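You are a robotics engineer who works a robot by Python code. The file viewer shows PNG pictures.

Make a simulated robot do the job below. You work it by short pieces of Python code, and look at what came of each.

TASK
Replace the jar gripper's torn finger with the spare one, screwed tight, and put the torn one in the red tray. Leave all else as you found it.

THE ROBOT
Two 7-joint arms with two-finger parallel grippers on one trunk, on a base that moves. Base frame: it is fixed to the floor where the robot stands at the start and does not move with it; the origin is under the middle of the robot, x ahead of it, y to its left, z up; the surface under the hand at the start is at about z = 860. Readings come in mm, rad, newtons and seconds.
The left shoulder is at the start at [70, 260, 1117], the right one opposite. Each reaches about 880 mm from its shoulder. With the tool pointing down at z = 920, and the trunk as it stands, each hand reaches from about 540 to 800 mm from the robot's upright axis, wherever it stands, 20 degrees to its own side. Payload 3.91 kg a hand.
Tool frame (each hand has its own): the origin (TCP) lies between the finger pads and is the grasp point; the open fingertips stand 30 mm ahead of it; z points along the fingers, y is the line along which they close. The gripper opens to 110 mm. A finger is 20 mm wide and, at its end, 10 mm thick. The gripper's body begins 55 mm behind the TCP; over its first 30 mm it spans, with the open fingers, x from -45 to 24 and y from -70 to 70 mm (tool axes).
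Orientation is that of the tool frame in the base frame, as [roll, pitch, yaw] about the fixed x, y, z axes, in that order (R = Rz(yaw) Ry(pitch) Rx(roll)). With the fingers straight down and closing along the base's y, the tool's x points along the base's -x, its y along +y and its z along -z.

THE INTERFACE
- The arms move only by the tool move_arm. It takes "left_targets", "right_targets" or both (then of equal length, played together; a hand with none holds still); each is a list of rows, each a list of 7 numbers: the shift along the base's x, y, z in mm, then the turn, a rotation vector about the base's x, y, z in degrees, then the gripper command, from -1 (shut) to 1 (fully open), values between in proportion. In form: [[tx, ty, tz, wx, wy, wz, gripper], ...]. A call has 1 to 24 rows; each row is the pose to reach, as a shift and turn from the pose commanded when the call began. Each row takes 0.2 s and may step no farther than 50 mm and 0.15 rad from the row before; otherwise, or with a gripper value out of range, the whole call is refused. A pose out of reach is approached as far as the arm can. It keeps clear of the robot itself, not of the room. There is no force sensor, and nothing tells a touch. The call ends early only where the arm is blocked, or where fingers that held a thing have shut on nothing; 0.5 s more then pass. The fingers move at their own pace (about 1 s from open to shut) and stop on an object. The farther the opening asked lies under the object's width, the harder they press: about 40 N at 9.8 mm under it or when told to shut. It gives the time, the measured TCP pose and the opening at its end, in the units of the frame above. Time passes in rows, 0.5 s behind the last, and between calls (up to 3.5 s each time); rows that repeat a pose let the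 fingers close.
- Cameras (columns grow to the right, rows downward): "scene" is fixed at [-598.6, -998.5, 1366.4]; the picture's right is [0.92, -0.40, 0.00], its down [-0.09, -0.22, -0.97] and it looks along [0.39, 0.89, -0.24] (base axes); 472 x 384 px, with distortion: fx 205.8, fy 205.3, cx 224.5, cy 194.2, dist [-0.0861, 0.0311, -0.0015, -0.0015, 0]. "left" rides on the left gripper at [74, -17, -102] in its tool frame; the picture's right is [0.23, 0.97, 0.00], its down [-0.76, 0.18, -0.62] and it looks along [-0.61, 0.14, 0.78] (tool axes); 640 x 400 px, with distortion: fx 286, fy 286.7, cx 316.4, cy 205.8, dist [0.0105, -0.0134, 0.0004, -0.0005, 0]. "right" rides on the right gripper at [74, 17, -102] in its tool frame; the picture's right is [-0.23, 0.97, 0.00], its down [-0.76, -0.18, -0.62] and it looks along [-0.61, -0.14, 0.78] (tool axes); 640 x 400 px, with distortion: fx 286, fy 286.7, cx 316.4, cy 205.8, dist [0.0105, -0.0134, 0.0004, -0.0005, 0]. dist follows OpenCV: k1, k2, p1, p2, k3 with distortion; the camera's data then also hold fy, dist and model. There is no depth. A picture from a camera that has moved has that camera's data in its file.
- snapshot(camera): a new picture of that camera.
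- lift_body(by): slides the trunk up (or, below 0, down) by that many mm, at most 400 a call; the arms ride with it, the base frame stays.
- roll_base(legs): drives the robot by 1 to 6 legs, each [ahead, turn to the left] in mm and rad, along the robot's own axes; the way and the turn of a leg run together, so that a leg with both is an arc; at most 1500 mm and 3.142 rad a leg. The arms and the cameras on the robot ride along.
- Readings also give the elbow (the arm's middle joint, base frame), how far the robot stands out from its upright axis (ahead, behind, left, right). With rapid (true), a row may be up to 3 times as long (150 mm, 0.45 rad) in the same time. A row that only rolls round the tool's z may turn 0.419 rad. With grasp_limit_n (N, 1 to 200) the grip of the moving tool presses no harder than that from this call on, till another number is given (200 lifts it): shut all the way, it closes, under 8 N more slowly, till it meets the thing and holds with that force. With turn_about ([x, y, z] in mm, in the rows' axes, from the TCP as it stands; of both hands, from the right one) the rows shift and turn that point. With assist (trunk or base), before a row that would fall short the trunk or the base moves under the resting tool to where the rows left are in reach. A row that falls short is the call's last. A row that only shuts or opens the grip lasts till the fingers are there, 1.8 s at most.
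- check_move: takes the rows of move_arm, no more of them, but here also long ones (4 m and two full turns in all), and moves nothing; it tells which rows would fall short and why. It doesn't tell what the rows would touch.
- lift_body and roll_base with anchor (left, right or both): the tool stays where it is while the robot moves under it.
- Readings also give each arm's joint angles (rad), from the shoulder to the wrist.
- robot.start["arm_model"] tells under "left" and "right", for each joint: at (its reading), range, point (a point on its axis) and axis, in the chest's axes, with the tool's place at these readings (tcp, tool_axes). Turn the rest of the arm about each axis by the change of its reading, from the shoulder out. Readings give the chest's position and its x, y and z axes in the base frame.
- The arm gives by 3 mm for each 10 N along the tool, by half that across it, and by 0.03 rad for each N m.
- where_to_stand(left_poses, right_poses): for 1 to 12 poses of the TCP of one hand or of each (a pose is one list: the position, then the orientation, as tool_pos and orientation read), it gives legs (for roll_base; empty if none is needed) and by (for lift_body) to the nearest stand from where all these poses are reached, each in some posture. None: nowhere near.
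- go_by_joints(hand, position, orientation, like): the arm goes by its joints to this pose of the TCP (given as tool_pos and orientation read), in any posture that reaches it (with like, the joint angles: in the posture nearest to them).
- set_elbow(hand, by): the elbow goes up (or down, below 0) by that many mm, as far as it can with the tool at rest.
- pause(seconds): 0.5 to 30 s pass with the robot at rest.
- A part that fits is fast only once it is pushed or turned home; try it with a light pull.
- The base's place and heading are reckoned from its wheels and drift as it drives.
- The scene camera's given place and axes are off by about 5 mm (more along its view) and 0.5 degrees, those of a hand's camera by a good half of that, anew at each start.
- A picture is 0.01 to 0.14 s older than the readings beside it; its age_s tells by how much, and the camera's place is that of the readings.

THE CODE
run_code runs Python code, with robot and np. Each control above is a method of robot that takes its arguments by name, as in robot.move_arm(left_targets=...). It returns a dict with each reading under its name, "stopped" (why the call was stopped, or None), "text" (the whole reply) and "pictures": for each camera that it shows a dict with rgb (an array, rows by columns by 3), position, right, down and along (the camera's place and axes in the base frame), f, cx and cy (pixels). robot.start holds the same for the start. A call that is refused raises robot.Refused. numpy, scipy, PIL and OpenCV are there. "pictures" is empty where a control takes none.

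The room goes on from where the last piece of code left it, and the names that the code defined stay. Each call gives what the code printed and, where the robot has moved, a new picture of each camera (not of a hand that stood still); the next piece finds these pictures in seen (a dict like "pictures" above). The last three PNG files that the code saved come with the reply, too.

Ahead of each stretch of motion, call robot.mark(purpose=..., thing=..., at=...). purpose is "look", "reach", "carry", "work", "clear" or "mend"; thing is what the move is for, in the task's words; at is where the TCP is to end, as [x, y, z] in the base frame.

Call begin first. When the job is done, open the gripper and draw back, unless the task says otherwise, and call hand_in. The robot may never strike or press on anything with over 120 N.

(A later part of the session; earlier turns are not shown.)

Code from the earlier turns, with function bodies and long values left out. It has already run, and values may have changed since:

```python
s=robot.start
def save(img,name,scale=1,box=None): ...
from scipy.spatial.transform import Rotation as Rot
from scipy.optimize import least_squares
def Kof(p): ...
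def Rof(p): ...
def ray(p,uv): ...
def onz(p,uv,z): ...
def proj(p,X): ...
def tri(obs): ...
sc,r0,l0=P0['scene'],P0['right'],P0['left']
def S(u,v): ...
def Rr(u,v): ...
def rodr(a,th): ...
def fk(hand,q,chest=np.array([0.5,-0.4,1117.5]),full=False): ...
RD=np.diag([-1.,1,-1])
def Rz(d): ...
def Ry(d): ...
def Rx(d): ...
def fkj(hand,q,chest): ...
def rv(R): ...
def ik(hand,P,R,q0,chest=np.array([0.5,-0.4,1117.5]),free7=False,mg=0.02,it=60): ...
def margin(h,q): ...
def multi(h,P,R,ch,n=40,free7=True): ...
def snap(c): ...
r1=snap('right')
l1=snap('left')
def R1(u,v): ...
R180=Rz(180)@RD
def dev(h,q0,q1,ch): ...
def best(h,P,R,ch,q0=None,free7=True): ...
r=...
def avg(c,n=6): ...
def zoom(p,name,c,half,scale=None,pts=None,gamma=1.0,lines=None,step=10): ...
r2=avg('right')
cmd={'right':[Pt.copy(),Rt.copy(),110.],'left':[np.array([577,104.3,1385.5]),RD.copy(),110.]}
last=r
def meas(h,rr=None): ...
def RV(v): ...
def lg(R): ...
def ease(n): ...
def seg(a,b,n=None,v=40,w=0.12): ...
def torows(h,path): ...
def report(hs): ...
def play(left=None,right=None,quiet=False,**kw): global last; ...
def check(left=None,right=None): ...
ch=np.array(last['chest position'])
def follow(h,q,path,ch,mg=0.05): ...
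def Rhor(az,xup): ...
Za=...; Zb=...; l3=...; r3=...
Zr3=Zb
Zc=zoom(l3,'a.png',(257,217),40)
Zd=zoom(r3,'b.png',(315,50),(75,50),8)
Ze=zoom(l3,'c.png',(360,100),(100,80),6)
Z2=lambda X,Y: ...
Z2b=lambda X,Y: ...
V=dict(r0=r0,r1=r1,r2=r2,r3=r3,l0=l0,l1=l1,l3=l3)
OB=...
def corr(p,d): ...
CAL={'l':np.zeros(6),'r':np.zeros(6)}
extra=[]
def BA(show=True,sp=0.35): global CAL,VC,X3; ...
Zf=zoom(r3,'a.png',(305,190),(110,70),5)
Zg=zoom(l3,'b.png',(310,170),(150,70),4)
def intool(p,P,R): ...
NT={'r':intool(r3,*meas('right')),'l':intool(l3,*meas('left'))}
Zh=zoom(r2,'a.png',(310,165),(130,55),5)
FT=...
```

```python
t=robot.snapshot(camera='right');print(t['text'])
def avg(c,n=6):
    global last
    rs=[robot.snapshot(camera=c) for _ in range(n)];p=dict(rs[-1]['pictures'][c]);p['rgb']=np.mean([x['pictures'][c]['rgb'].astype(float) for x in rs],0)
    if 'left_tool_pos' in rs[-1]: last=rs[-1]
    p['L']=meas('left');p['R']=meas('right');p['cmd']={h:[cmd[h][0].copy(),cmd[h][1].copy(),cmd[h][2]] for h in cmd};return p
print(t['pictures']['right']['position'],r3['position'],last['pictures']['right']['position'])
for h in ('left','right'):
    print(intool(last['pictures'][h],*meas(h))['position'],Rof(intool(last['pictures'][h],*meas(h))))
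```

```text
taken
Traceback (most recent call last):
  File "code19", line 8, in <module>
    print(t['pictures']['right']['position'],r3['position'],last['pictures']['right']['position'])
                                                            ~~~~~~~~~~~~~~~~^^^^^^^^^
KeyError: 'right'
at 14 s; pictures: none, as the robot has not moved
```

```python
print(t.keys(),last.keys(),last['pictures'].keys())
print(t['pictures']['right']['position'],r3['position'],seen['right']['position'])
for p,rr,h in ((r0,s,'right'),(r2,r,'right'),(r3,last,'right'),(l0,s,'left'),(l3,last,'left')):
    q=intool(p,*meas(h,rr));print(h,q['position'],Rof(q).ravel())
```

```text
dict_keys(['stopped', 'text', 'taken', 'pictures']) dict_keys(['stopped', 'text', 'time_s', 'left_tool_pos', 'left_orientation', 'left_opening', 'left_joint angles', 'left_elbow', 'right_tool_pos', 'right_orientation', 'right_opening', 'right_joint angles', 'right_elbow', "left joints allow a turn about the tool's z of", "right joints allow a turn about the tool's z of", 'trunk travel left (down, up)', 'robot x, y, heading', 'stands out', 'chest position', 'chest axes', 'pictures']) dict_keys([])
[ 355.7 -173.8 1067.1] [ 355.7 -173.8 1067.1] [ 355.7 -173.8 1067.1]
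right [  73.84    16.469 -102.764] [-0.225  0.974  0.003 -0.763 -0.174 -0.622 -0.605 -0.142  0.783]
right [  75.14    16.871 -102.218] [-0.227  0.974  0.003 -0.761 -0.175 -0.624 -0.607 -0.144  0.781]
right [  74.488   18.16  -102.82 ] [-0.227  0.974 -0.    -0.76  -0.178 -0.625 -0.608 -0.142  0.781]
left [  73.033  -18.745 -102.816] [ 0.223  0.975  0.001 -0.761  0.175 -0.624 -0.609  0.139  0.781]
left [  74.815  -17.044 -102.949] [ 0.228  0.974  0.002 -0.76   0.179 -0.624 -0.608  0.141  0.781]
at 14 s; pictures: none, as the robot has not moved
```

```python
for h,sg,p in (('r',1,r0),('l',-1,l0)):
    al=np.array([-0.6078,-0.1412*sg,0.7814]);al/=np.linalg.norm(al);ri=np.cross(al,[0,0,1.]);ri/=np.linalg.norm(ri);dn=np.cross(al,ri)
    q={k:v for k,v in p.items() if k!='rgb'};q.update(position=np.array([74.1,17.2*sg,-102.4]),right=ri,down=dn,along=al);NT[h]=q;print(Rof(q))
def toolfromcam(p,h):
    U,_,W=np.linalg.svd(Rof(p));R=(U@W).T@Rof(NT[h]);return np.array(p['position'])-R@NT[h]['position'],R
def camat(h,P,R,p=None):
    q=dict(p or NT[h]);q['position']=P+R@NT[h]['position']
    for k in ('right','down','along'): q[k]=R@NT[h][k]
    return q
def fuse(p,h,T):
    P1,R1=toolfromcam(p,h);P2,R2=T;P=(P1+P2)/2;R=RV(lg(R1@R2.T)/2)@R2
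    q=camat(h,P,R,p);q['T']=(P,R);q['h']=h;return q
for n,rr in (('r0',s),('r2',r),('r3',last),('l0',s),('l3',last)):
    V[n]=fuse(V[n],n[0],meas('right' if n[0]=='r' else 'left',rr));print(n,V[n]['T'][0])
V['r1']=fuse(r1,'r',(np.array([432.7,-318.9,1370.2]),Rot.from_euler('xyz',[3.141,-0.001,3.139]).as_matrix()))
def avg(c,n=6):
    ps=[snap(c) for _ in range(n)];p=dict(ps[-1]);p['rgb']=np.mean([x['rgb'].astype(float) for x in ps],0)
    if c=='scene': return p
    p=fuse(p,c[0],meas(c));p['cmd']=[cmd[c][0].copy(),cmd[c][1].copy()];return p
def cc(p): return corr(p,CAL[p['h']])
def ct(p): q=corr(NT[p['h']],CAL[p['h']]);q['rgb']=p['rgb'];return q
FT['r']+=[((1,-55),Zh(108,297)),((-1,-55),Zh(191,442)),((1,55),Zh(1209,59)),((-1,55),Zh(1211,244))]
def ftres(c,vc,X,show=False):
    Q=[];A=[]
    def g(y):
        return np.concatenate([((proj(corr(NT[h],c[h]),[[a[0]*y[0],a[1]+np.sign(a[1])*y[1],y[2]] for a,uv in FT[h]])-[uv for a,uv in FT[h]])/0.5).ravel() for h in FT]+[[(y[0]-10)/.5,(y[1]-.2)/.4,(y[2]-29)/1.5]])
    y=np.array([9.8,.3,28.5]);g0=g(y);J=np.array([(g(y+e*.1)-g0)/.1 for e in np.eye(3)]).T;d=-np.linalg.lstsq(J,g0,rcond=None)[0]
    if show: print('fingertip',y+d,g0+J@d)
    return g0+J@d
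extra=[ftres]
BA();ftres(CAL,VC,X3,True)
# step between pad and floor
G,H=X3['G'],X3['H']
for dz in (4,6,8,10): print(dz,(proj(VC['l3'],G*.3+H*.7-[0,0,dz])[0]-[217,177]+.5)*12,(proj(VC['l3'],(X3['A']+X3['B'])/2-[0,0,dz])[0]-[217,177]+.5)*12)
```

```text
[[-0.226  0.974  0.   ]
 [-0.761 -0.177 -0.624]
 [-0.608 -0.141  0.781]]
[[ 0.226  0.974 -0.   ]
 [-0.761  0.177 -0.624]
 [-0.608  0.141  0.781]]
r0 [ 432.564 -319.542 1171.176]
r2 [ 400.634 -489.883 1149.829]
r3 [ 321.766 -242.447  964.644]
l0 [ 577.599  103.578 1185.229]
l3 [ 475.964  -29.82  1128.892]
{'l': array([-0.083, -0.219,  3.088,  0.148, -0.089,  0.026]), 'r': array([ 4.137,  0.285,  3.379, -0.203,  0.27 ,  0.157])} 
sd [0.407 0.892 1.154 0.134 0.122 0.124 0.29  0.856 1.187 0.099 0.091 0.094] cost 22.495365426763733
r0 [ 0.043  0.079 -0.011  0.012 -0.013  0.001]
r1 [-0.037 -0.029 -0.024 -0.004  0.001  0.022]
r2 [-0.046 -0.082  0.078 -0.019  0.019 -0.008]
r3 [-0.195  0.018 -0.017  0.003  0.019  0.013]
l3 [ 0.118  0.057  0.008  0.012 -0.014 -0.01 ]
A [ 310.2 -183.1  871. ] [0.5 0.5 1.8] {'l3': [0.4, -0.0], 'r3': [-0.2, 0.1], 'r2': [-0.3, -0.1]}
B [ 378.1 -199.8  870. ] [0.4 0.5 1.7] {'l3': [-0.2, -0.0], 'r3': [0.0, 0.0], 'r2': [-0.2, -0.0]}
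C [ 283.  -292.7  870.1] [0.5 0.6 1.6] {'l3': [-0.0, -0.1], 'r3': [-0.0, 0.1], 'r2': [-0.1, -0.0]}
D [ 351.4 -309.4  870.2] [0.6 0.7 1.7] {'l3': [0.3, -0.0], 'r2': [0.2, 0.1]}
E [ 304.2 -206.6  869.9] [0.5 0.5 1.8] {'l3': [-0.2, -0.2], 'r3': [0.2, 0.0], 'r2': [0.1, 0.2]}
F [ 372.3 -223.5  869.9] [0.4 0.5 1.7] {'l3': [0.0, 0.1], 'r3': [-0.1, -0.0], 'r2': [-0.1, -0.0]}
G [ 289.  -268.9  869.9] [0.6 0.6 1.7] {'l3': [-0.2, 0.1], 'r3': [-0.2, 0.0], 'r2': [-0.7, -0.2]}
H [ 357.3 -285.6  869.1] [0.4 1.2 2.4] {'l3': [0.2, 0.1], 'r3': [-0.1, -0.0]}
dot [ 316.2 -242.4  875.9] [0.5 0.5 1.7] {'l3': [-0.2, 0.1], 'r3': [0.2, -0.1], 'r2': [0.6, 0.0]}
ktip [ 327.6 -196.4  874.7] [0.5 0.5 1.7] {'l3': [0.1, 0.1], 'r3': [-0.0, -0.1], 'r2': [0.1, -0.1]}
jT1 [488.8 -78.2 965.8] [0.4 0.5 1.6] {'r0': [-0.1, 0.1], 'r1': [0.1, -0.0], 'l3': [-0.1, -0.0]}
jT2 [471.9 -61.4 964.8] [0.4 0.5 1.6] {'r0': [-0.0, 0.1], 'r1': [0.0, -0.2], 'l3': [0.0, -0.0]}
pinF [544.9 -73.  972.4] [0.5 0.5 1.6] {'r0': [0.2, 0.0], 'r1': [-0.4, 0.0], 'l3': [-0.0, -0.0]}
cF [516.9 -54.7 973.5] [0.4 0.5 1.6] {'r0': [-0.1, -0.0], 'r1': [0.1, -0.0], 'l3': [0.0, 0.0]}
jF1 [506.7 -50.7 964.9] [0.4 0.5 1.6] {'r0': [0.0, -0.1], 'l3': [0.1, 0.0]}
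jF2 [500.8 -75.  965. ] [0.4 0.5 1.6] {'r0': [0.0, -0.1], 'l3': [0.1, 0.0]}
b1 [ 556.   -89.  1023.1] [0.5 0.5 1.5] {'r0': [-0.0, 0.6], 'l3': [-0.4, -0.1]}
b2 [ 562.4  -63.9 1021.9] [0.5 0.5 1.6] {'r0': [0.0, -0.4], 'l3': [0.2, 0.1]}
b3 [ 578.9  -67.5 1023.1] [0.5 0.5 1.6] {'r0': [0.0, -0.5], 'l3': [0.3, 0.1]}
b4 [ 573.1  -93.1 1023.7] [0.5 0.5 1.5] {'r0': [-0.0, 0.4], 'l3': [-0.3, -0.1]}
sph [ 552.8 -391.3  875.5] [0.9 0.8 2.7] {'r1': [0.0, 0.2], 'r2': [0.1, -0.0]}
fingertip [ 9.654  0.475 27.825] [ 0.173  0.062  0.542  1.217  0.161 -0.403  0.095 -0.908 -0.484 -0.454  0.247  1.011 -0.165 -0.438 -0.238 -0.735  0.218  1.139 -0.257  0.578  0.049 -1.243
 -0.693  0.688 -0.784]
4 [611.438 659.691] [453.489 167.575]
6 [613.279 650.187] [456.111 158.599]
8 [615.109 640.742] [458.714 149.686]
10 [616.928 631.355] [461.299 140.835]
at 14 s; pictures: none, as the robot has not moved
```

```python
p=VC['r3']
kt=onz(p,Zd(368,350),873.5);kb=onz(p,Zr3(425,675),873.5);print(kt,kb,onz(p,Zr3(375,473),875.5),onz(p,Zr3(540,722),873.5))
kd=(kb-kt)/np.linalg.norm(kb-kt);psiK=np.degrees(np.arctan2(kd[1],kd[0]))%360;print(psiK)
PK=kt+kd*42;PK[2]=896;print(PK)
off=V['r3']['T'][0]-cmd['right'][0];print(off)
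PKc=PK-off*np.array([.7,.7,.7]);RK=Rz(psiK)@RD
robot.mark(purpose="reach",thing="hex key",at=PK.tolist())
play(right=seg(cmd['right'],[PKc,RK,22],n=5))
r4=avg('right');Za=zoom(r4,'a.png',(310,120),(150,120),4)
```

```text
[ 327.433 -196.576  873.5  ] [ 307.59  -274.669  873.5  ] [ 315.94 -242.59  875.5 ] [ 319.961 -289.966  873.5  ]
255.7428771756879
[ 317.09  -237.282  896.   ]
[ 1.766  0.553 -0.356]
right pos [ 315.3 -237.3  895.4] err [-0.554  0.369 -0.849] roterr(deg) [-0.119 -0.005  0.289] open 22.2 q [1.449, 0.552, -2.182, 2.321, -1.115, -0.52, -1.218]
t 15.6 chest [0.7, -0.1, 1315.9]
a.png u=160+X/4-.5, v=0+Y/4-.5
at 16 s; pictures: scene, right, a.png
```

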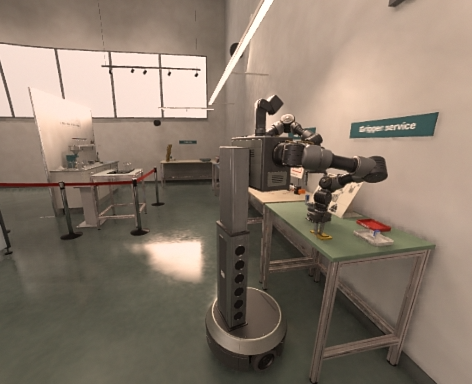

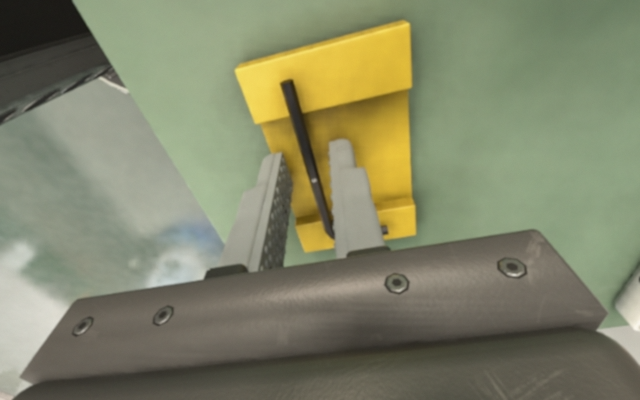

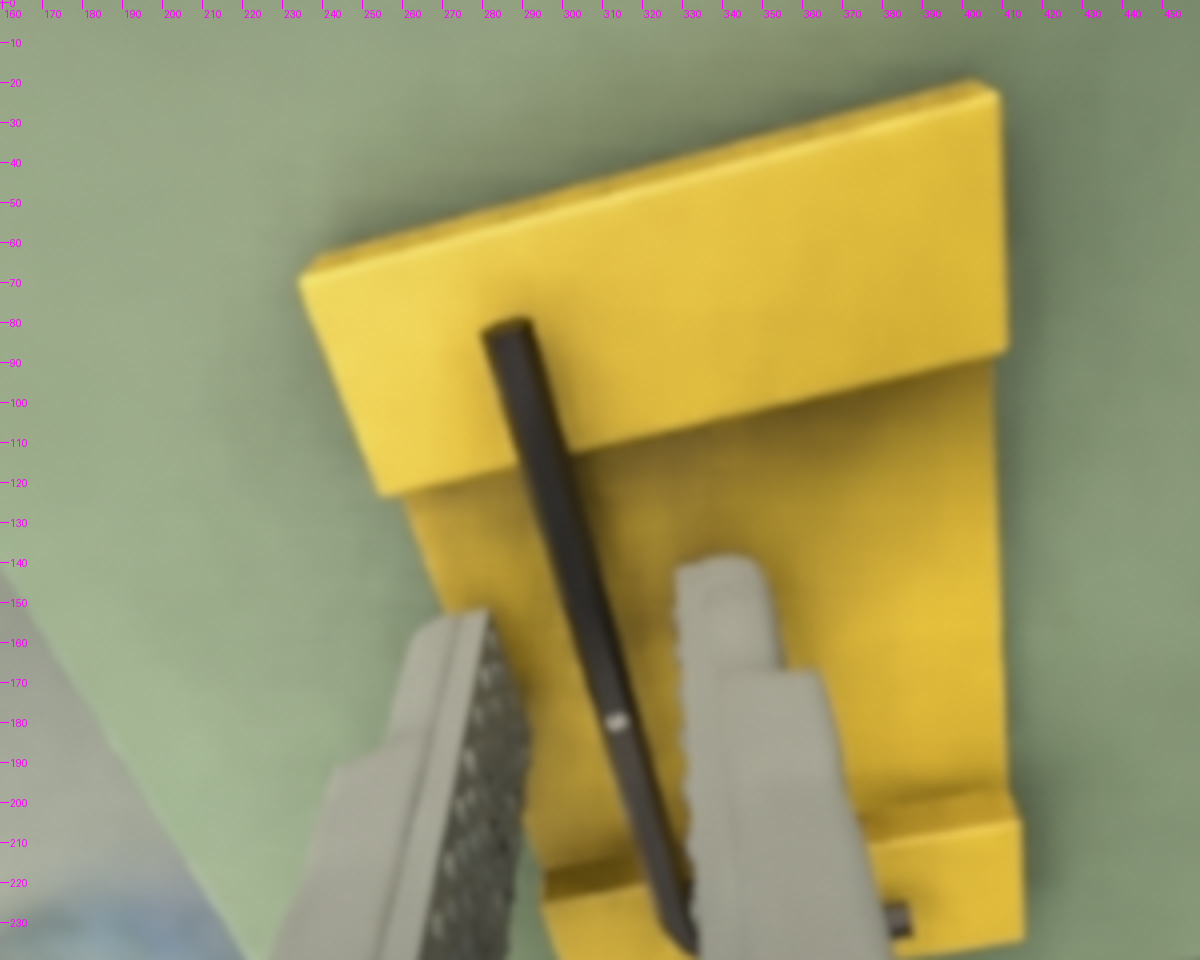

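```python
V['r4']=r4
for k,a in dict(A=(297,280),B=(1001,91),E=(379,498),F=(1009,349),G=(540,903),H=(1022,819),D=(1026,940),dot=(617,721)).items(): OB[k]['r4']=Za(*a)
FT['r']+=[((1,-11.1),Za(490,606)),((-1,-11.1),Za(533,735)),((1,11.1),Za(674,567))]
BA(False);ftres(CAL,VC,X3,True)
for k in 'A B E F G H dot jT1 cF'.split(): print(k,X3[k].round(1),{v:(proj(VC[v],X3[k])[0]-uv).round(1).tolist() for v,uv in OB[k].items()})
print(r4['T'][0]);zt=r4['T'][0][2]-873.5
for a in [(481,331),(533,319),(660,920),(912,920)]: print(onz(ct(r4),Za(*a),zt))
print(onz(ct(r4),Za(617,721),zt-2.3))
```

```text
{'l': array([-0.106, -0.326,  2.865,  0.191, -0.096,  0.03 ]), 'r': array([ 4.182,  0.263,  3.081, -0.182,  0.269,  0.163])} 
sd [0.391 0.877 1.104 0.121 0.116 0.122 0.268 0.844 1.13  0.092 0.088 0.092] cost 31.693996835208026
fingertip [ 9.706  0.572 27.868] [-0.205 -0.054  0.263  1.288  0.203 -0.592 -0.008 -1.096 -0.477 -0.458 -0.015  0.9   -0.419 -0.327  0.371  0.484  0.507 -0.397  0.48   0.493 -0.249 -0.866
  0.218  1.262 -0.16   0.494  0.004 -1.143 -0.587  0.929 -0.754]
A [ 310.2 -183.6  871.2] {'l3': [0.6, 0.1], 'r3': [-0.0, 0.3], 'r2': [-0.3, -0.1], 'r4': [-0.2, -0.2]}
B [ 378.  -200.2  870.4] {'l3': [-0.2, 0.2], 'r3': [0.1, 0.4], 'r2': [-0.1, -0.0], 'r4': [-0.1, -0.3]}
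E [ 303.9 -206.8  870. ] {'l3': [-0.3, -0.3], 'r3': [-0.1, -0.1], 'r2': [0.2, 0.2], 'r4': [0.2, 0.1]}
F [ 372.4 -223.6  869.8] {'l3': [0.1, -0.1], 'r3': [0.0, -0.5], 'r2': [-0.2, -0.1], 'r4': [-0.1, 0.4]}
G [ 289.  -269.2  870.1] {'l3': [-0.1, 0.2], 'r3': [0.0, 0.0], 'r2': [-0.8, -0.3], 'r4': [-0.2, 0.0]}
H [ 357.1 -285.3  870.6] {'l3': [-0.1, 0.4], 'r3': [-0.2, 0.2], 'r4': [0.1, -0.3]}
dot [ 316.  -242.7  875.9] {'l3': [-0.2, -0.0], 'r3': [0.0, -0.3], 'r2': [0.6, -0.0], 'r4': [0.1, 0.1]}
jT1 [488.8 -78.2 966.1] {'r0': [-0.1, 0.1], 'r1': [0.1, -0.0], 'l3': [-0.1, -0.0]}
cF [516.9 -54.7 973.8] {'r0': [-0.1, -0.0], 'r1': [0.1, -0.0], 'l3': [0.0, 0.0]}
[ 316.098 -237.854  895.623]
[42.372 -1.87  22.123]
[42.289  3.6   22.123]
[-41.462  -1.264  22.123]
[-49.599  34.529  22.123]
[-5.042  1.022 19.823]
at 16 s; pictures: none, as the robot has not moved
```

```python
PKc=PKc+RK@np.array([0,1.0,0])
play(right=[[PKc,RK,22],[PKc,RK,0]])
robot.mark(purpose="carry",thing="hex key",at=(PKc+[10,0,70]).tolist())
play(right=seg(cmd['right'],[PKc+[10,0,70],RK,0],n=4))
r5=avg('right');l5=avg('left');Za=zoom(r5,'a.png',(320,160),(100,100),5);Zb=zoom(l5,'b.png',proj(cc(l5),PKc+[10,0,48])[0],45)
```

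```text
right pos [ 317.1 -239.8  895.2] err [ 0.277 -1.885 -1.049] roterr(deg) [-0.047  0.047 -0.227] open 4.6 q [1.449, 0.555, -2.18, 2.316, -1.114, -0.517, -1.218]
t 16.5 chest [0.8, -0.1, 1315.9]
right pos [ 327.8 -238.3  965.8] err [ 0.977 -0.385 -0.449] roterr(deg) [-0.047  0.047 -0.227] open 4.6 q [1.641, 0.552, -2.149, 2.443, -1.159, -0.361, -1.091]
t 17.8 chest [-0.7, -0.4, 1320.6]
a.png u=220+X/5-.5, v=60+Y/5-.5
b.png u=200+X/11-.5, v=204+Y/11-.5
at 18 s; pictures: scene, right, a.png, b.png
```

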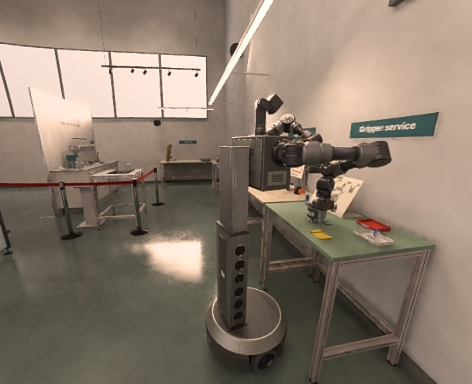

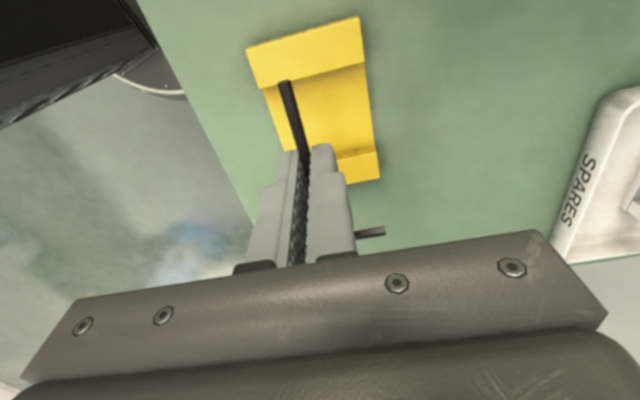

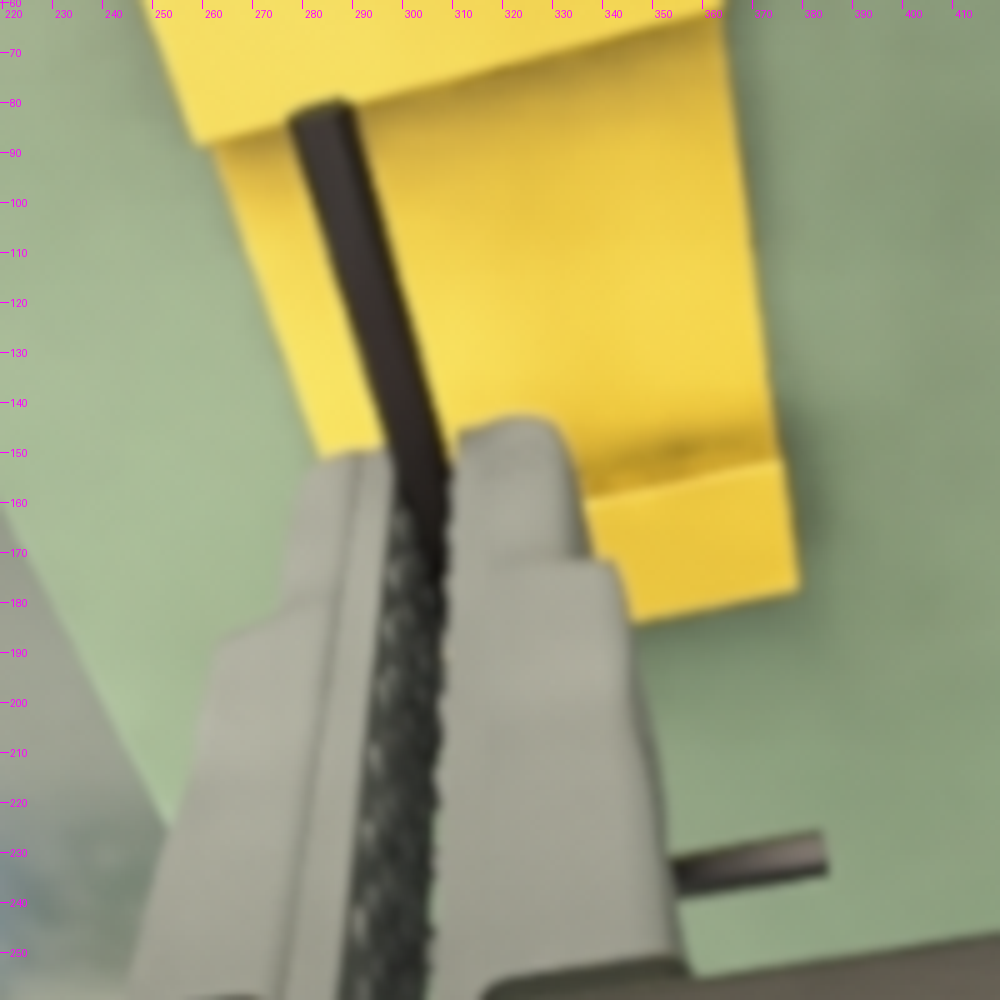

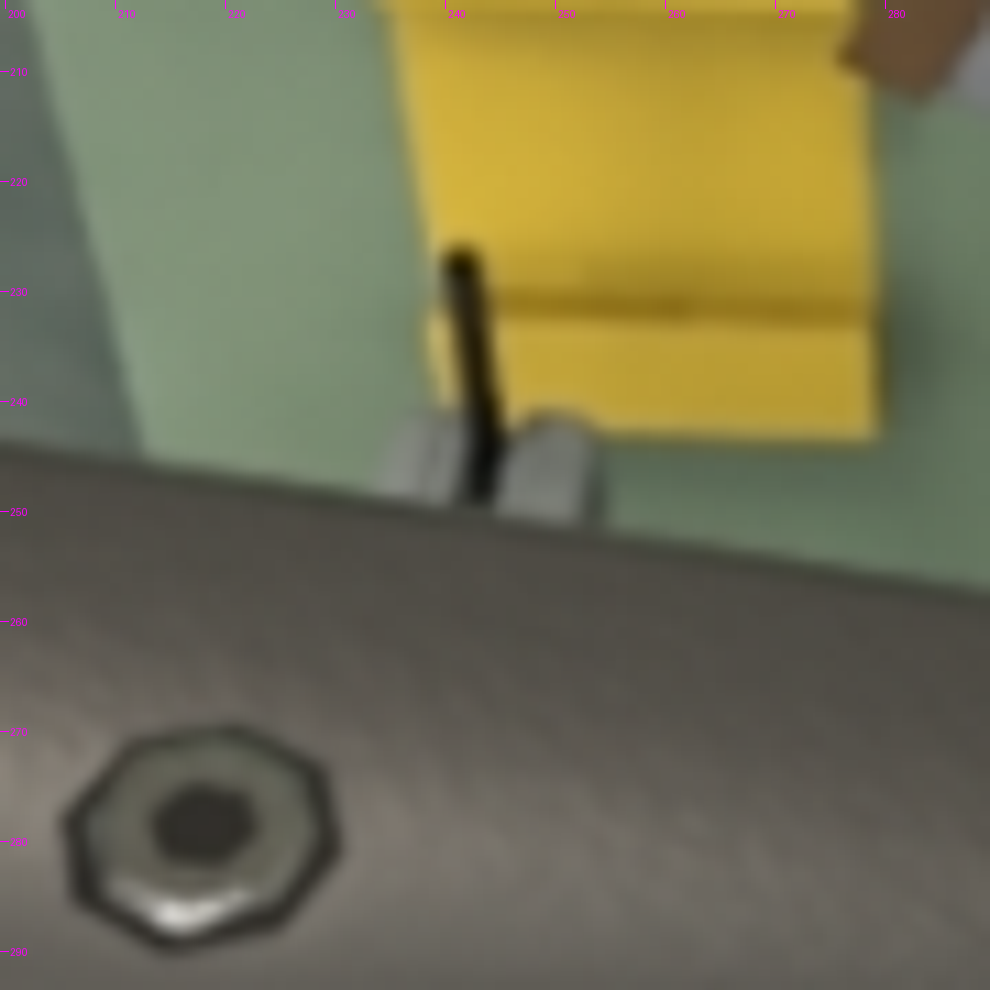

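```python
def bez(a,mid,b,n,rot_end=1.0,rot_start=0.0):
    P0,R0,_=a;P1,R1,g=b;d=lg(R1@R0.T);C=[P0]+[np.array(m,float) for m in mid]+[np.array(P1,float)];out=[]
    for t in ease(n):
        c=list(C)
        while len(c)>1: c=[(1-t)*c[i]+t*c[i+1] for i in range(len(c)-1)]
        out.append([c[0],RV(d*np.clip((t-rot_start)/(rot_end-rot_start),0,1))@R0,g])
    return out
def steps(h,path):
    a=[cmd[h]]+path;return round(max(np.linalg.norm(a[i+1][0]-a[i][0]) for i in range(len(path))),1),round(max(np.linalg.norm(lg(a[i+1][1]@a[i][1].T)) for i in range(len(path))),3)
def handpts(g):
    P=[]
    for z in np.linspace(-55,30,8):
        th=10 if z>8 else 18
        for x in (-10,10):
            for y in (g/2,g/2+th): P+=[[x,y,z],[x,-y,z]]
    for z in (-55,-85,-130):
        for x in (-45,-10,24):
            for y in np.linspace(-70,70,9): P.append([x,y,z])
    for z in (-85,-130):
        for x in (55,100):
            for y in (-45,0,45): P.append([x,y,z])
    return np.array(P,float)
JC=np.array([491,-58.])
def clear(path):
    m=1e9
    for P,R,g in path:
        W=handpts(g)@R.T+P;dr=np.linalg.norm(W[:,:2]-JC,axis=1)-92;dz=W[:,2]-1028
        m=min(m,np.where((dr>0)&(dz>0),np.hypot(dr,dz),np.maximum(dr,dz)).min(),W[:,2].min()-860)
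    return round(m,1)
def Q(h): return np.array(last[h+'_joint angles'])
RH=Rhor(90,False);PH=np.array([467,-112,1120.])
pr=bez(cmd['right'],[(380,-260,1120)],[PH,RH,0],27)
pl=seg(cmd['left'],[(463,-90,1240),Rz(180)@RD,30],n=14)
print(steps('right',pr),clear(pr),follow('right',Q('right'),pr,ch),follow('left',Q('left'),pl,ch));check(pl,pr)
```

```text
(np.float64(11.4), np.float64(0.137)) 47.4 (array([ 0.852,  0.896, -1.149,  1.926, -0.307,  0.563,  1.021]), np.float64(0.0)) (array([ 2.438, -0.303, -2.202,  1.503, -0.647,  0.87 ,  0.39 ]), np.float64(0.0))
every row is in reach
at 18 s; pictures: scene
```

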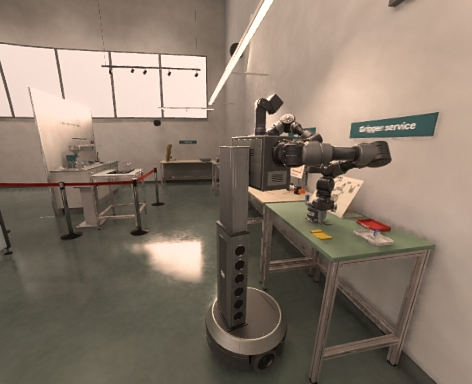

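```python
def ease(n):
    t=np.arange(1,n+1)/n;return 0.7*t+0.3*(3*t*t-2*t**3) if n>2 else t
pr=bez(cmd['right'],[(380,-260,1120)],[PH,RH,0],24);print(steps('right',pr),steps('left',pl))
robot.mark(purpose="carry",thing="hex key",at=PH.tolist())
play(pl,pr)
r6=avg('right');l6=avg('left');Za=zoom(l6,'a.png',(320,130),(110,110),5)
```

```text
(np.float64(12.1), np.float64(0.142)) (np.float64(11.2), np.float64(0.101))
left pos [ 464.   -89.6 1239.3] err [ 1.   0.4 -0.7] roterr(deg) [-0.091  0.172  0.   ] open 29.9 q [2.283, -0.253, -1.95, 1.428, -1.087, 0.761, 0.168]
right pos [ 466.3 -112.2 1120.8] err [-0.7 -0.2  0.8] roterr(deg) [ 0.096 -0.037 -0.218] open 4.6 q [0.853, 0.901, -1.155, 1.936, -0.297, 0.557, 1.026]
t 23.6 chest [0.7, 0.5, 1316.5]
a.png u=210+X/5-.5, v=20+Y/5-.5
at 24 s; pictures: scene, right, left, a.png
```

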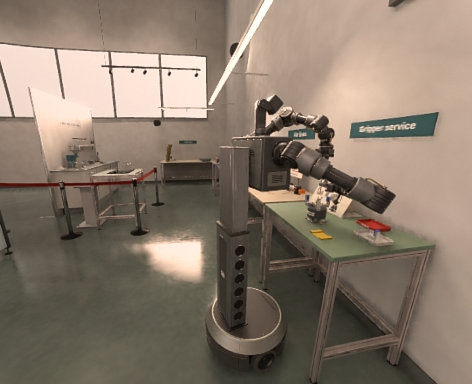

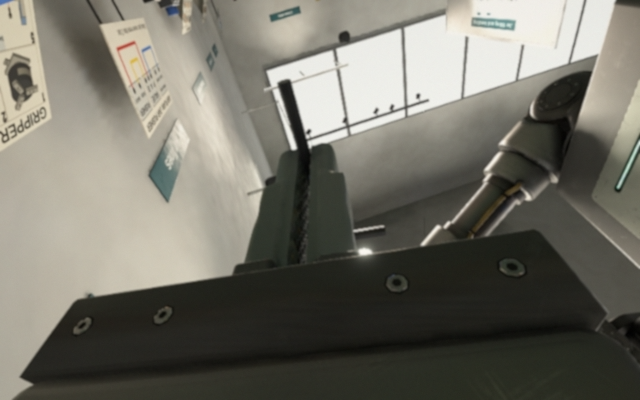

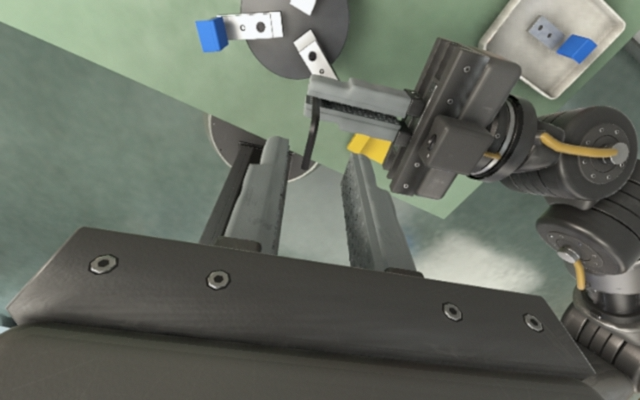

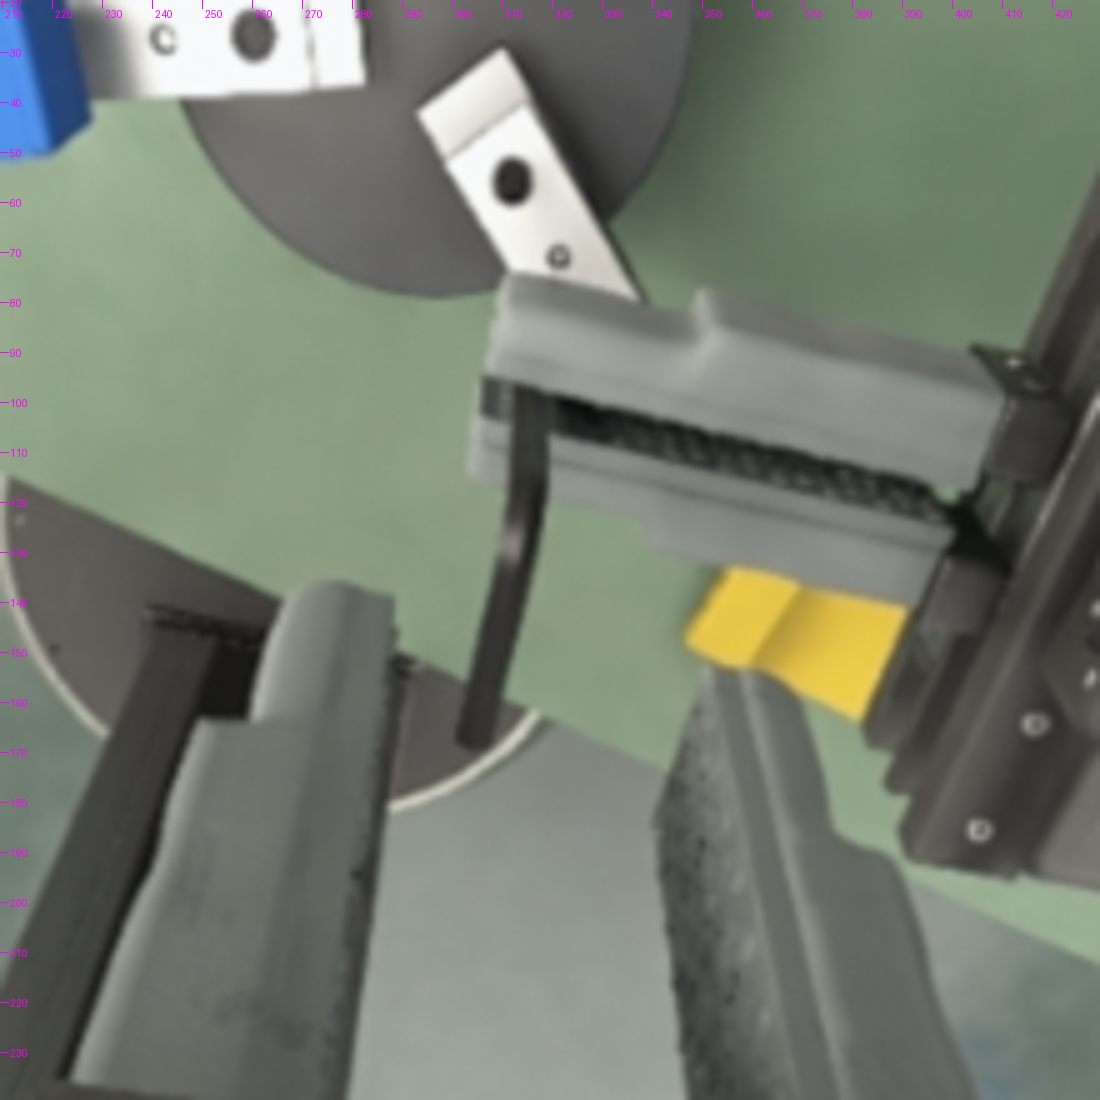

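```python
V['l6']=l6;Zl6=Za
OB['jT1']['l6']=Za(504,47);OB['jT2']['l6']=Za(417,111);OB['pinF']['l6']=Za(164,39)
OB['pinT']=dict(l3=Ze(281,859),l6=Za(558,258));OB['jF1']['l6']=Za(365,85)
OB['fT2']=dict(l3=Ze(324,680),l6=Za(449,160));OB['fT1']=dict(l3=Ze(441,745),l6=Za(528,101))
FT['l']+=[((1,-14.95),Za(394,597)),((1,14.95),Za(706,669)),((-1,14.95),Za(653,812))]
BA(False);ftres(CAL,VC,X3,True)
def show(ks):
    for k in ks.split(): print(k,X3[k].round(1),{v:(proj(VC[v],X3[k])[0]-uv).round(1).tolist() for v,uv in OB[k].items()})
show('jT1 jT2 pinF pinT jF1 fT1 fT2')
Z5=lambda X,Y:(220+X/5-.5,60+Y/5-.5)
print('short end',tri([(cc(r6),Z5(825,852)),(cc(l6),Za(477,742))]))
for a,z in [((477,742),1170),((515,600),1170),((533,440),1142),((532,402),1131)]: print(onz(cc(l6),Za(*a),z))
print(l6['T'][0],r6['T'][0])
print(tri([(VC['l3'],Ze(343,777)),(VC['l6'],Za(513,181)),(VC['r0'],Rr(645,265))]))
```

```text
{'l': array([-0.215, -0.204,  2.505,  0.173, -0.152, -0.11 ]), 'r': array([ 3.951,  0.226,  2.848, -0.168,  0.191,  0.127])} 
sd [0.33  0.841 1.088 0.095 0.104 0.114 0.27  0.832 1.099 0.091 0.088 0.091] cost 1030.068915594725
fingertip [ 9.639  0.692 27.993] [-0.276  0.247 -0.029  1.008  0.699 -0.447  0.138 -0.813 -0.623 -0.701  0.034  1.108 -0.42  -0.819  0.225  0.794  0.162 -0.684  1.066  0.627 -0.575 -0.305
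 -0.006  1.147 -0.93  -0.059 -0.295 -2.187  1.363  0.519  0.07  -2.171 -0.063  2.983 -0.722  1.23  -0.671]
jT1 [488.9 -77.8 967. ] {'r0': [-0.3, 0.4], 'r1': [0.0, 0.1], 'l3': [0.0, -0.0], 'l6': [-0.9, 0.7]}
jT2 [471.9 -61.  966. ] {'r0': [-0.2, 0.4], 'r1': [-0.1, 0.0], 'l3': [0.1, -0.0], 'l6': [-0.9, 0.6]}
pinF [544.1 -72.4 974.1] {'r0': [0.6, -0.3], 'r1': [-0.1, -0.3], 'l3': [-0.6, 0.0], 'l6': [73.6, -61.9]}
pinT [ 451.1 -100.3  973.1] {'l3': [0.2, -0.1], 'l6': [-0.0, 0.2]}
jF1 [506.1 -50.2 966.4] {'r0': [0.4, -0.4], 'l3': [-0.5, 0.0], 'l6': [5.0, -32.1]}
fT1 [481.2 -86.1 971. ] {'l3': [0.1, -0.0], 'l6': [0.0, 0.1]}
fT2 [465.1 -71.1 970.9] {'l3': [0.4, -0.2], 'l6': [-0.0, 0.5]}
short end (array([ 434.739,  -88.828, 1171.063]), [array([-0.63, -0.45]), array([0.24, 0.61])])
[ 434.535  -88.672 1170.   ]
[ 456.298  -89.138 1170.   ]
[ 466.96  -89.11 1142.  ]
[ 468.386  -88.663 1131.   ]
[ 463.94   -89.513 1239.262] [ 467.282 -112.394 1120.544]
(array([465.369, -85.534, 977.464]), [array([0.56, 0.21]), array([-0.57,  0.39]), array([-0.44,  0.05])])
at 24 s; pictures: none, as the robot has not moved
```

```python
del OB['pinF']['l6'],OB['jF1']['l6']
OB['pinL']=dict(l3=Ze(291,222),l6=Zl6(164,39),r1=R1(325,727));OB['jL']=dict(l3=Ze(358,523),l6=Zl6(365,85))
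BA(False);show('jT1 jT2 pinF pinT pinL jL fT1 fT2')
for a,z in [((477,742),1170.5),((515,600),1170.5),((533,440),1142)]: print(onz(cc(l6),Zl6(*a),z))
PL=np.array([460.3,-89.6,1165.5])
robot.mark(purpose="reach",thing="hex key",at=PL.tolist())
play(left=seg(cmd['left'],[PL,R180,20],n=5))
l7=avg('left');r7=avg('right');Za=zoom(l7,'a.png',(320,150),(100,100),5);Zb=zoom(r7,'b.png',(320,170),(100,100),5)
```

```text
{'l': array([-0.097, -0.3  ,  2.627,  0.206, -0.117, -0.024]), 'r': array([ 4.136,  0.259,  2.886, -0.175,  0.257,  0.128])} 
sd [0.31  0.842 1.088 0.092 0.096 0.108 0.257 0.834 1.101 0.09  0.083 0.089] cost 40.390551209591244
jT1 [488.9 -78.  966.4] {'r0': [-0.0, 0.1], 'r1': [0.1, 0.0], 'l3': [-0.1, -0.1], 'l6': [0.1, 0.1]}
jT2 [471.9 -61.2 965.4] {'r0': [0.0, 0.1], 'r1': [0.0, -0.1], 'l3': [0.0, -0.1], 'l6': [0.1, 0.1]}
pinF [545.  -72.9 973.1] {'r0': [0.2, 0.0], 'r1': [-0.4, 0.0], 'l3': [-0.0, -0.1]}
pinT [451.3 -99.3 975.1] {'l3': [-0.1, 0.0], 'l6': [0.0, -0.1]}
pinL [474.5  -5.2 973.9] {'l3': [0.1, 0.0], 'l6': [-0.0, -0.0], 'r1': [-0.0, -0.1]}
jL [474.8 -48.8 967.6] {'l3': [-0.0, 0.0], 'l6': [-0.0, -0.1]}
fT1 [481.2 -85.1 973.1] {'l3': [-0.2, 0.1], 'l6': [-0.0, -0.2]}
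fT2 [465.1 -70.2 973. ] {'l3': [0.1, -0.1], 'l6': [-0.0, 0.1]}
[ 434.78   -88.601 1170.5  ]
[ 456.477  -89.046 1170.5  ]
[ 466.866  -89.026 1142.   ]
left pos [ 461.7  -90.8 1164.8] err [ 1.4 -1.2 -0.7] roterr(deg) [ 0.034  0.172 -0.   ] open 19.8 q [2.138, -0.258, -1.972, 1.501, -1.045, 0.586, 0.234]
t 25.2 chest [0.6, 0.2, 1316.5]
a.png u=220+X/5-.5, v=50+Y/5-.5
b.png u=220+X/5-.5, v=70+Y/5-.5
at 25 s; pictures: scene, right, left, a.png, b.png
```

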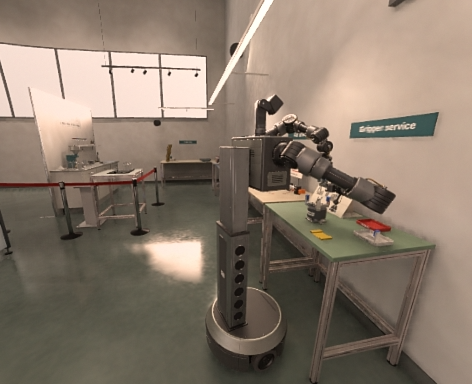

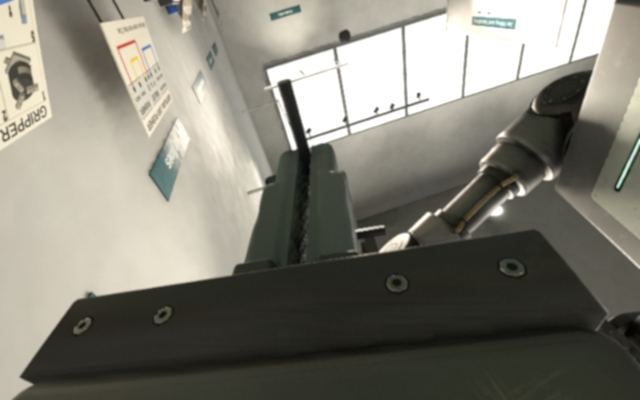

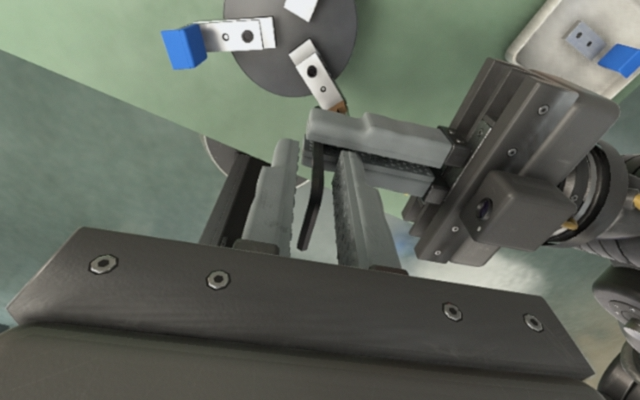

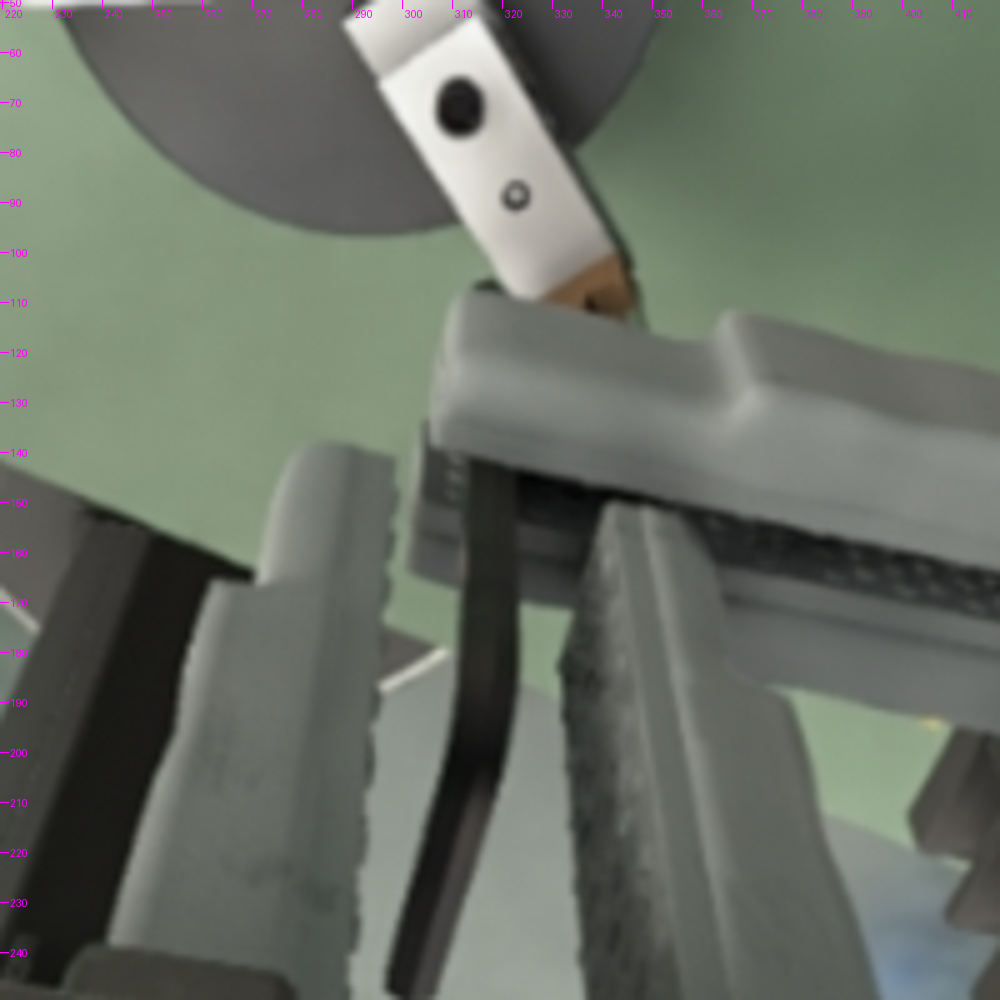

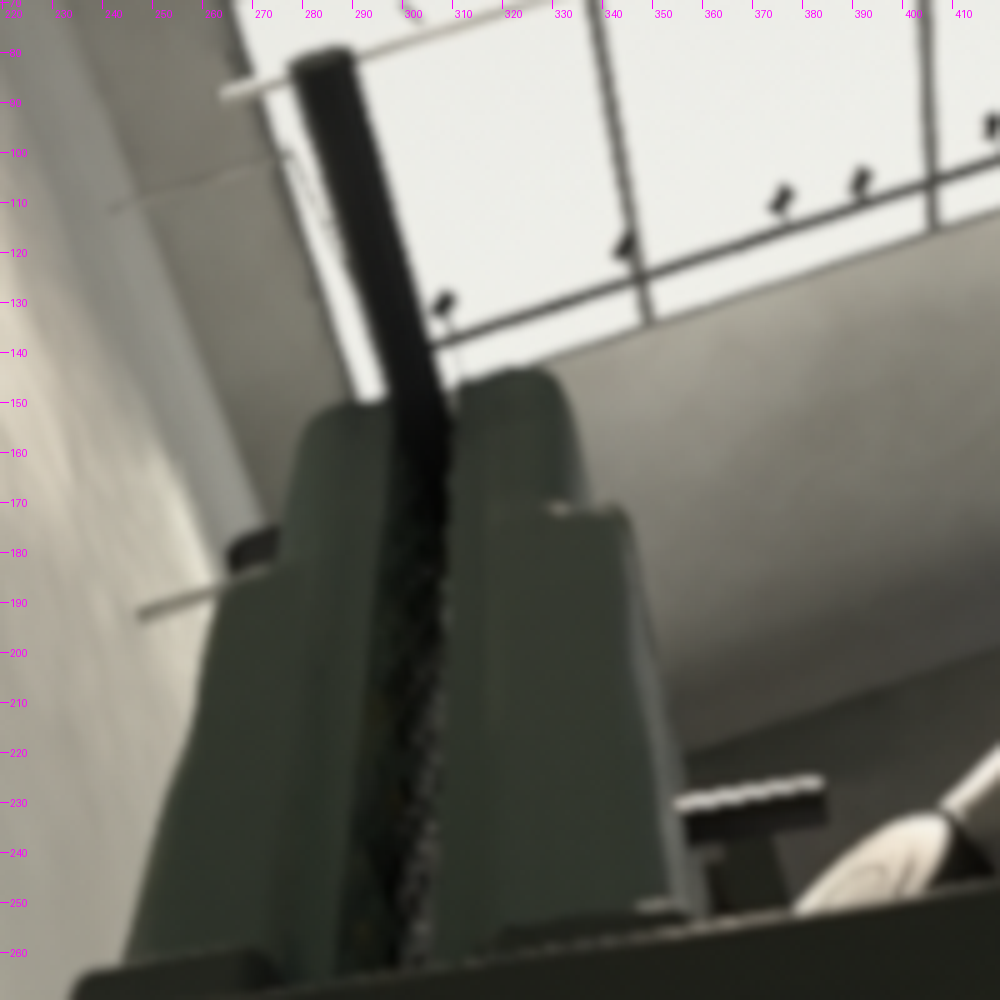

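```python
def onplane(p,uv,ax,val):
    o,d=ray(p,uv);return o+d*(val-o[ax])/d[ax]
Zl7=Za
a=[onz(ct(l7),Za(410,992),-5.5),onz(ct(l7),Za(467,800),-5.5),onplane(ct(l7),Za(490,620),0,5.6)];print(a,l7['T'][0])
dy=np.mean([x[1] for x in a[1:]]);PL2=PL+R180@np.array([-0.5,dy,0])
robot.mark(purpose="reach",thing="hex key",at=PL2.tolist())
play(left=[[PL2,R180,20],[PL2,R180,0]])
report(['right'])
if 2<last['left_opening']<6.5:
    robot.mark(purpose="clear",thing="hex key",at=(PH+[0,-50,0]).tolist())
    play(right=[[PH,RH,30]]+seg([PH,RH,30],[PH+[0,-50,0],RH,30],n=3));report(['left'])
l8=avg('left');r8=avg('right');Za=zoom(l8,'a.png',(320,150),(100,100),5);Zb=zoom(r8,'b.png',(310,150),(100,100),5)
```

```text
[array([-28.292,  -0.595,  -5.5  ]), array([-3.727, -0.505, -5.5  ]), array([ 5.6  , -0.604,  8.739])] [ 460.714  -90.382 1164.618]
left pos [ 460.   -89.8 1165.1] err [ 0.2   -0.755 -0.4  ] roterr(deg) [ 0.034  0.172 -0.   ] open 4.3 q [2.138, -0.257, -1.97, 1.504, -1.047, 0.585, 0.236]
t 26.0 chest [0.8, 0.3, 1316.5]
right pos [ 465.6 -113.6 1120. ] err [-1.4 -1.6  0. ] roterr(deg) [ 0.132 -0.091 -0.046] open 4.6 q [0.853, 0.901, -1.155, 1.932, -0.297, 0.56, 1.025]
right pos [ 466.7 -161.3 1119.3] err [-0.3  0.7 -0.7] roterr(deg) [ 0.143 -0.073 -0.103] open 30.5 q [0.833, 1.0, -1.129, 1.906, -0.3, 0.684, 1.016]
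t 27.7 chest [0.6, 0.2, 1316.5]
left pos [ 459.9  -90.1 1165. ] err [ 0.1   -1.055 -0.5  ] roterr(deg) [ 0.034  0.172 -0.   ] open 4.3 q [2.138, -0.257, -1.97, 1.504, -1.047, 0.585, 0.236]
a.png u=220+X/5-.5, v=50+Y/5-.5
b.png u=210+X/5-.5, v=50+Y/5-.5
at 28 s; pictures: scene, right, left, a.png, b.png
```

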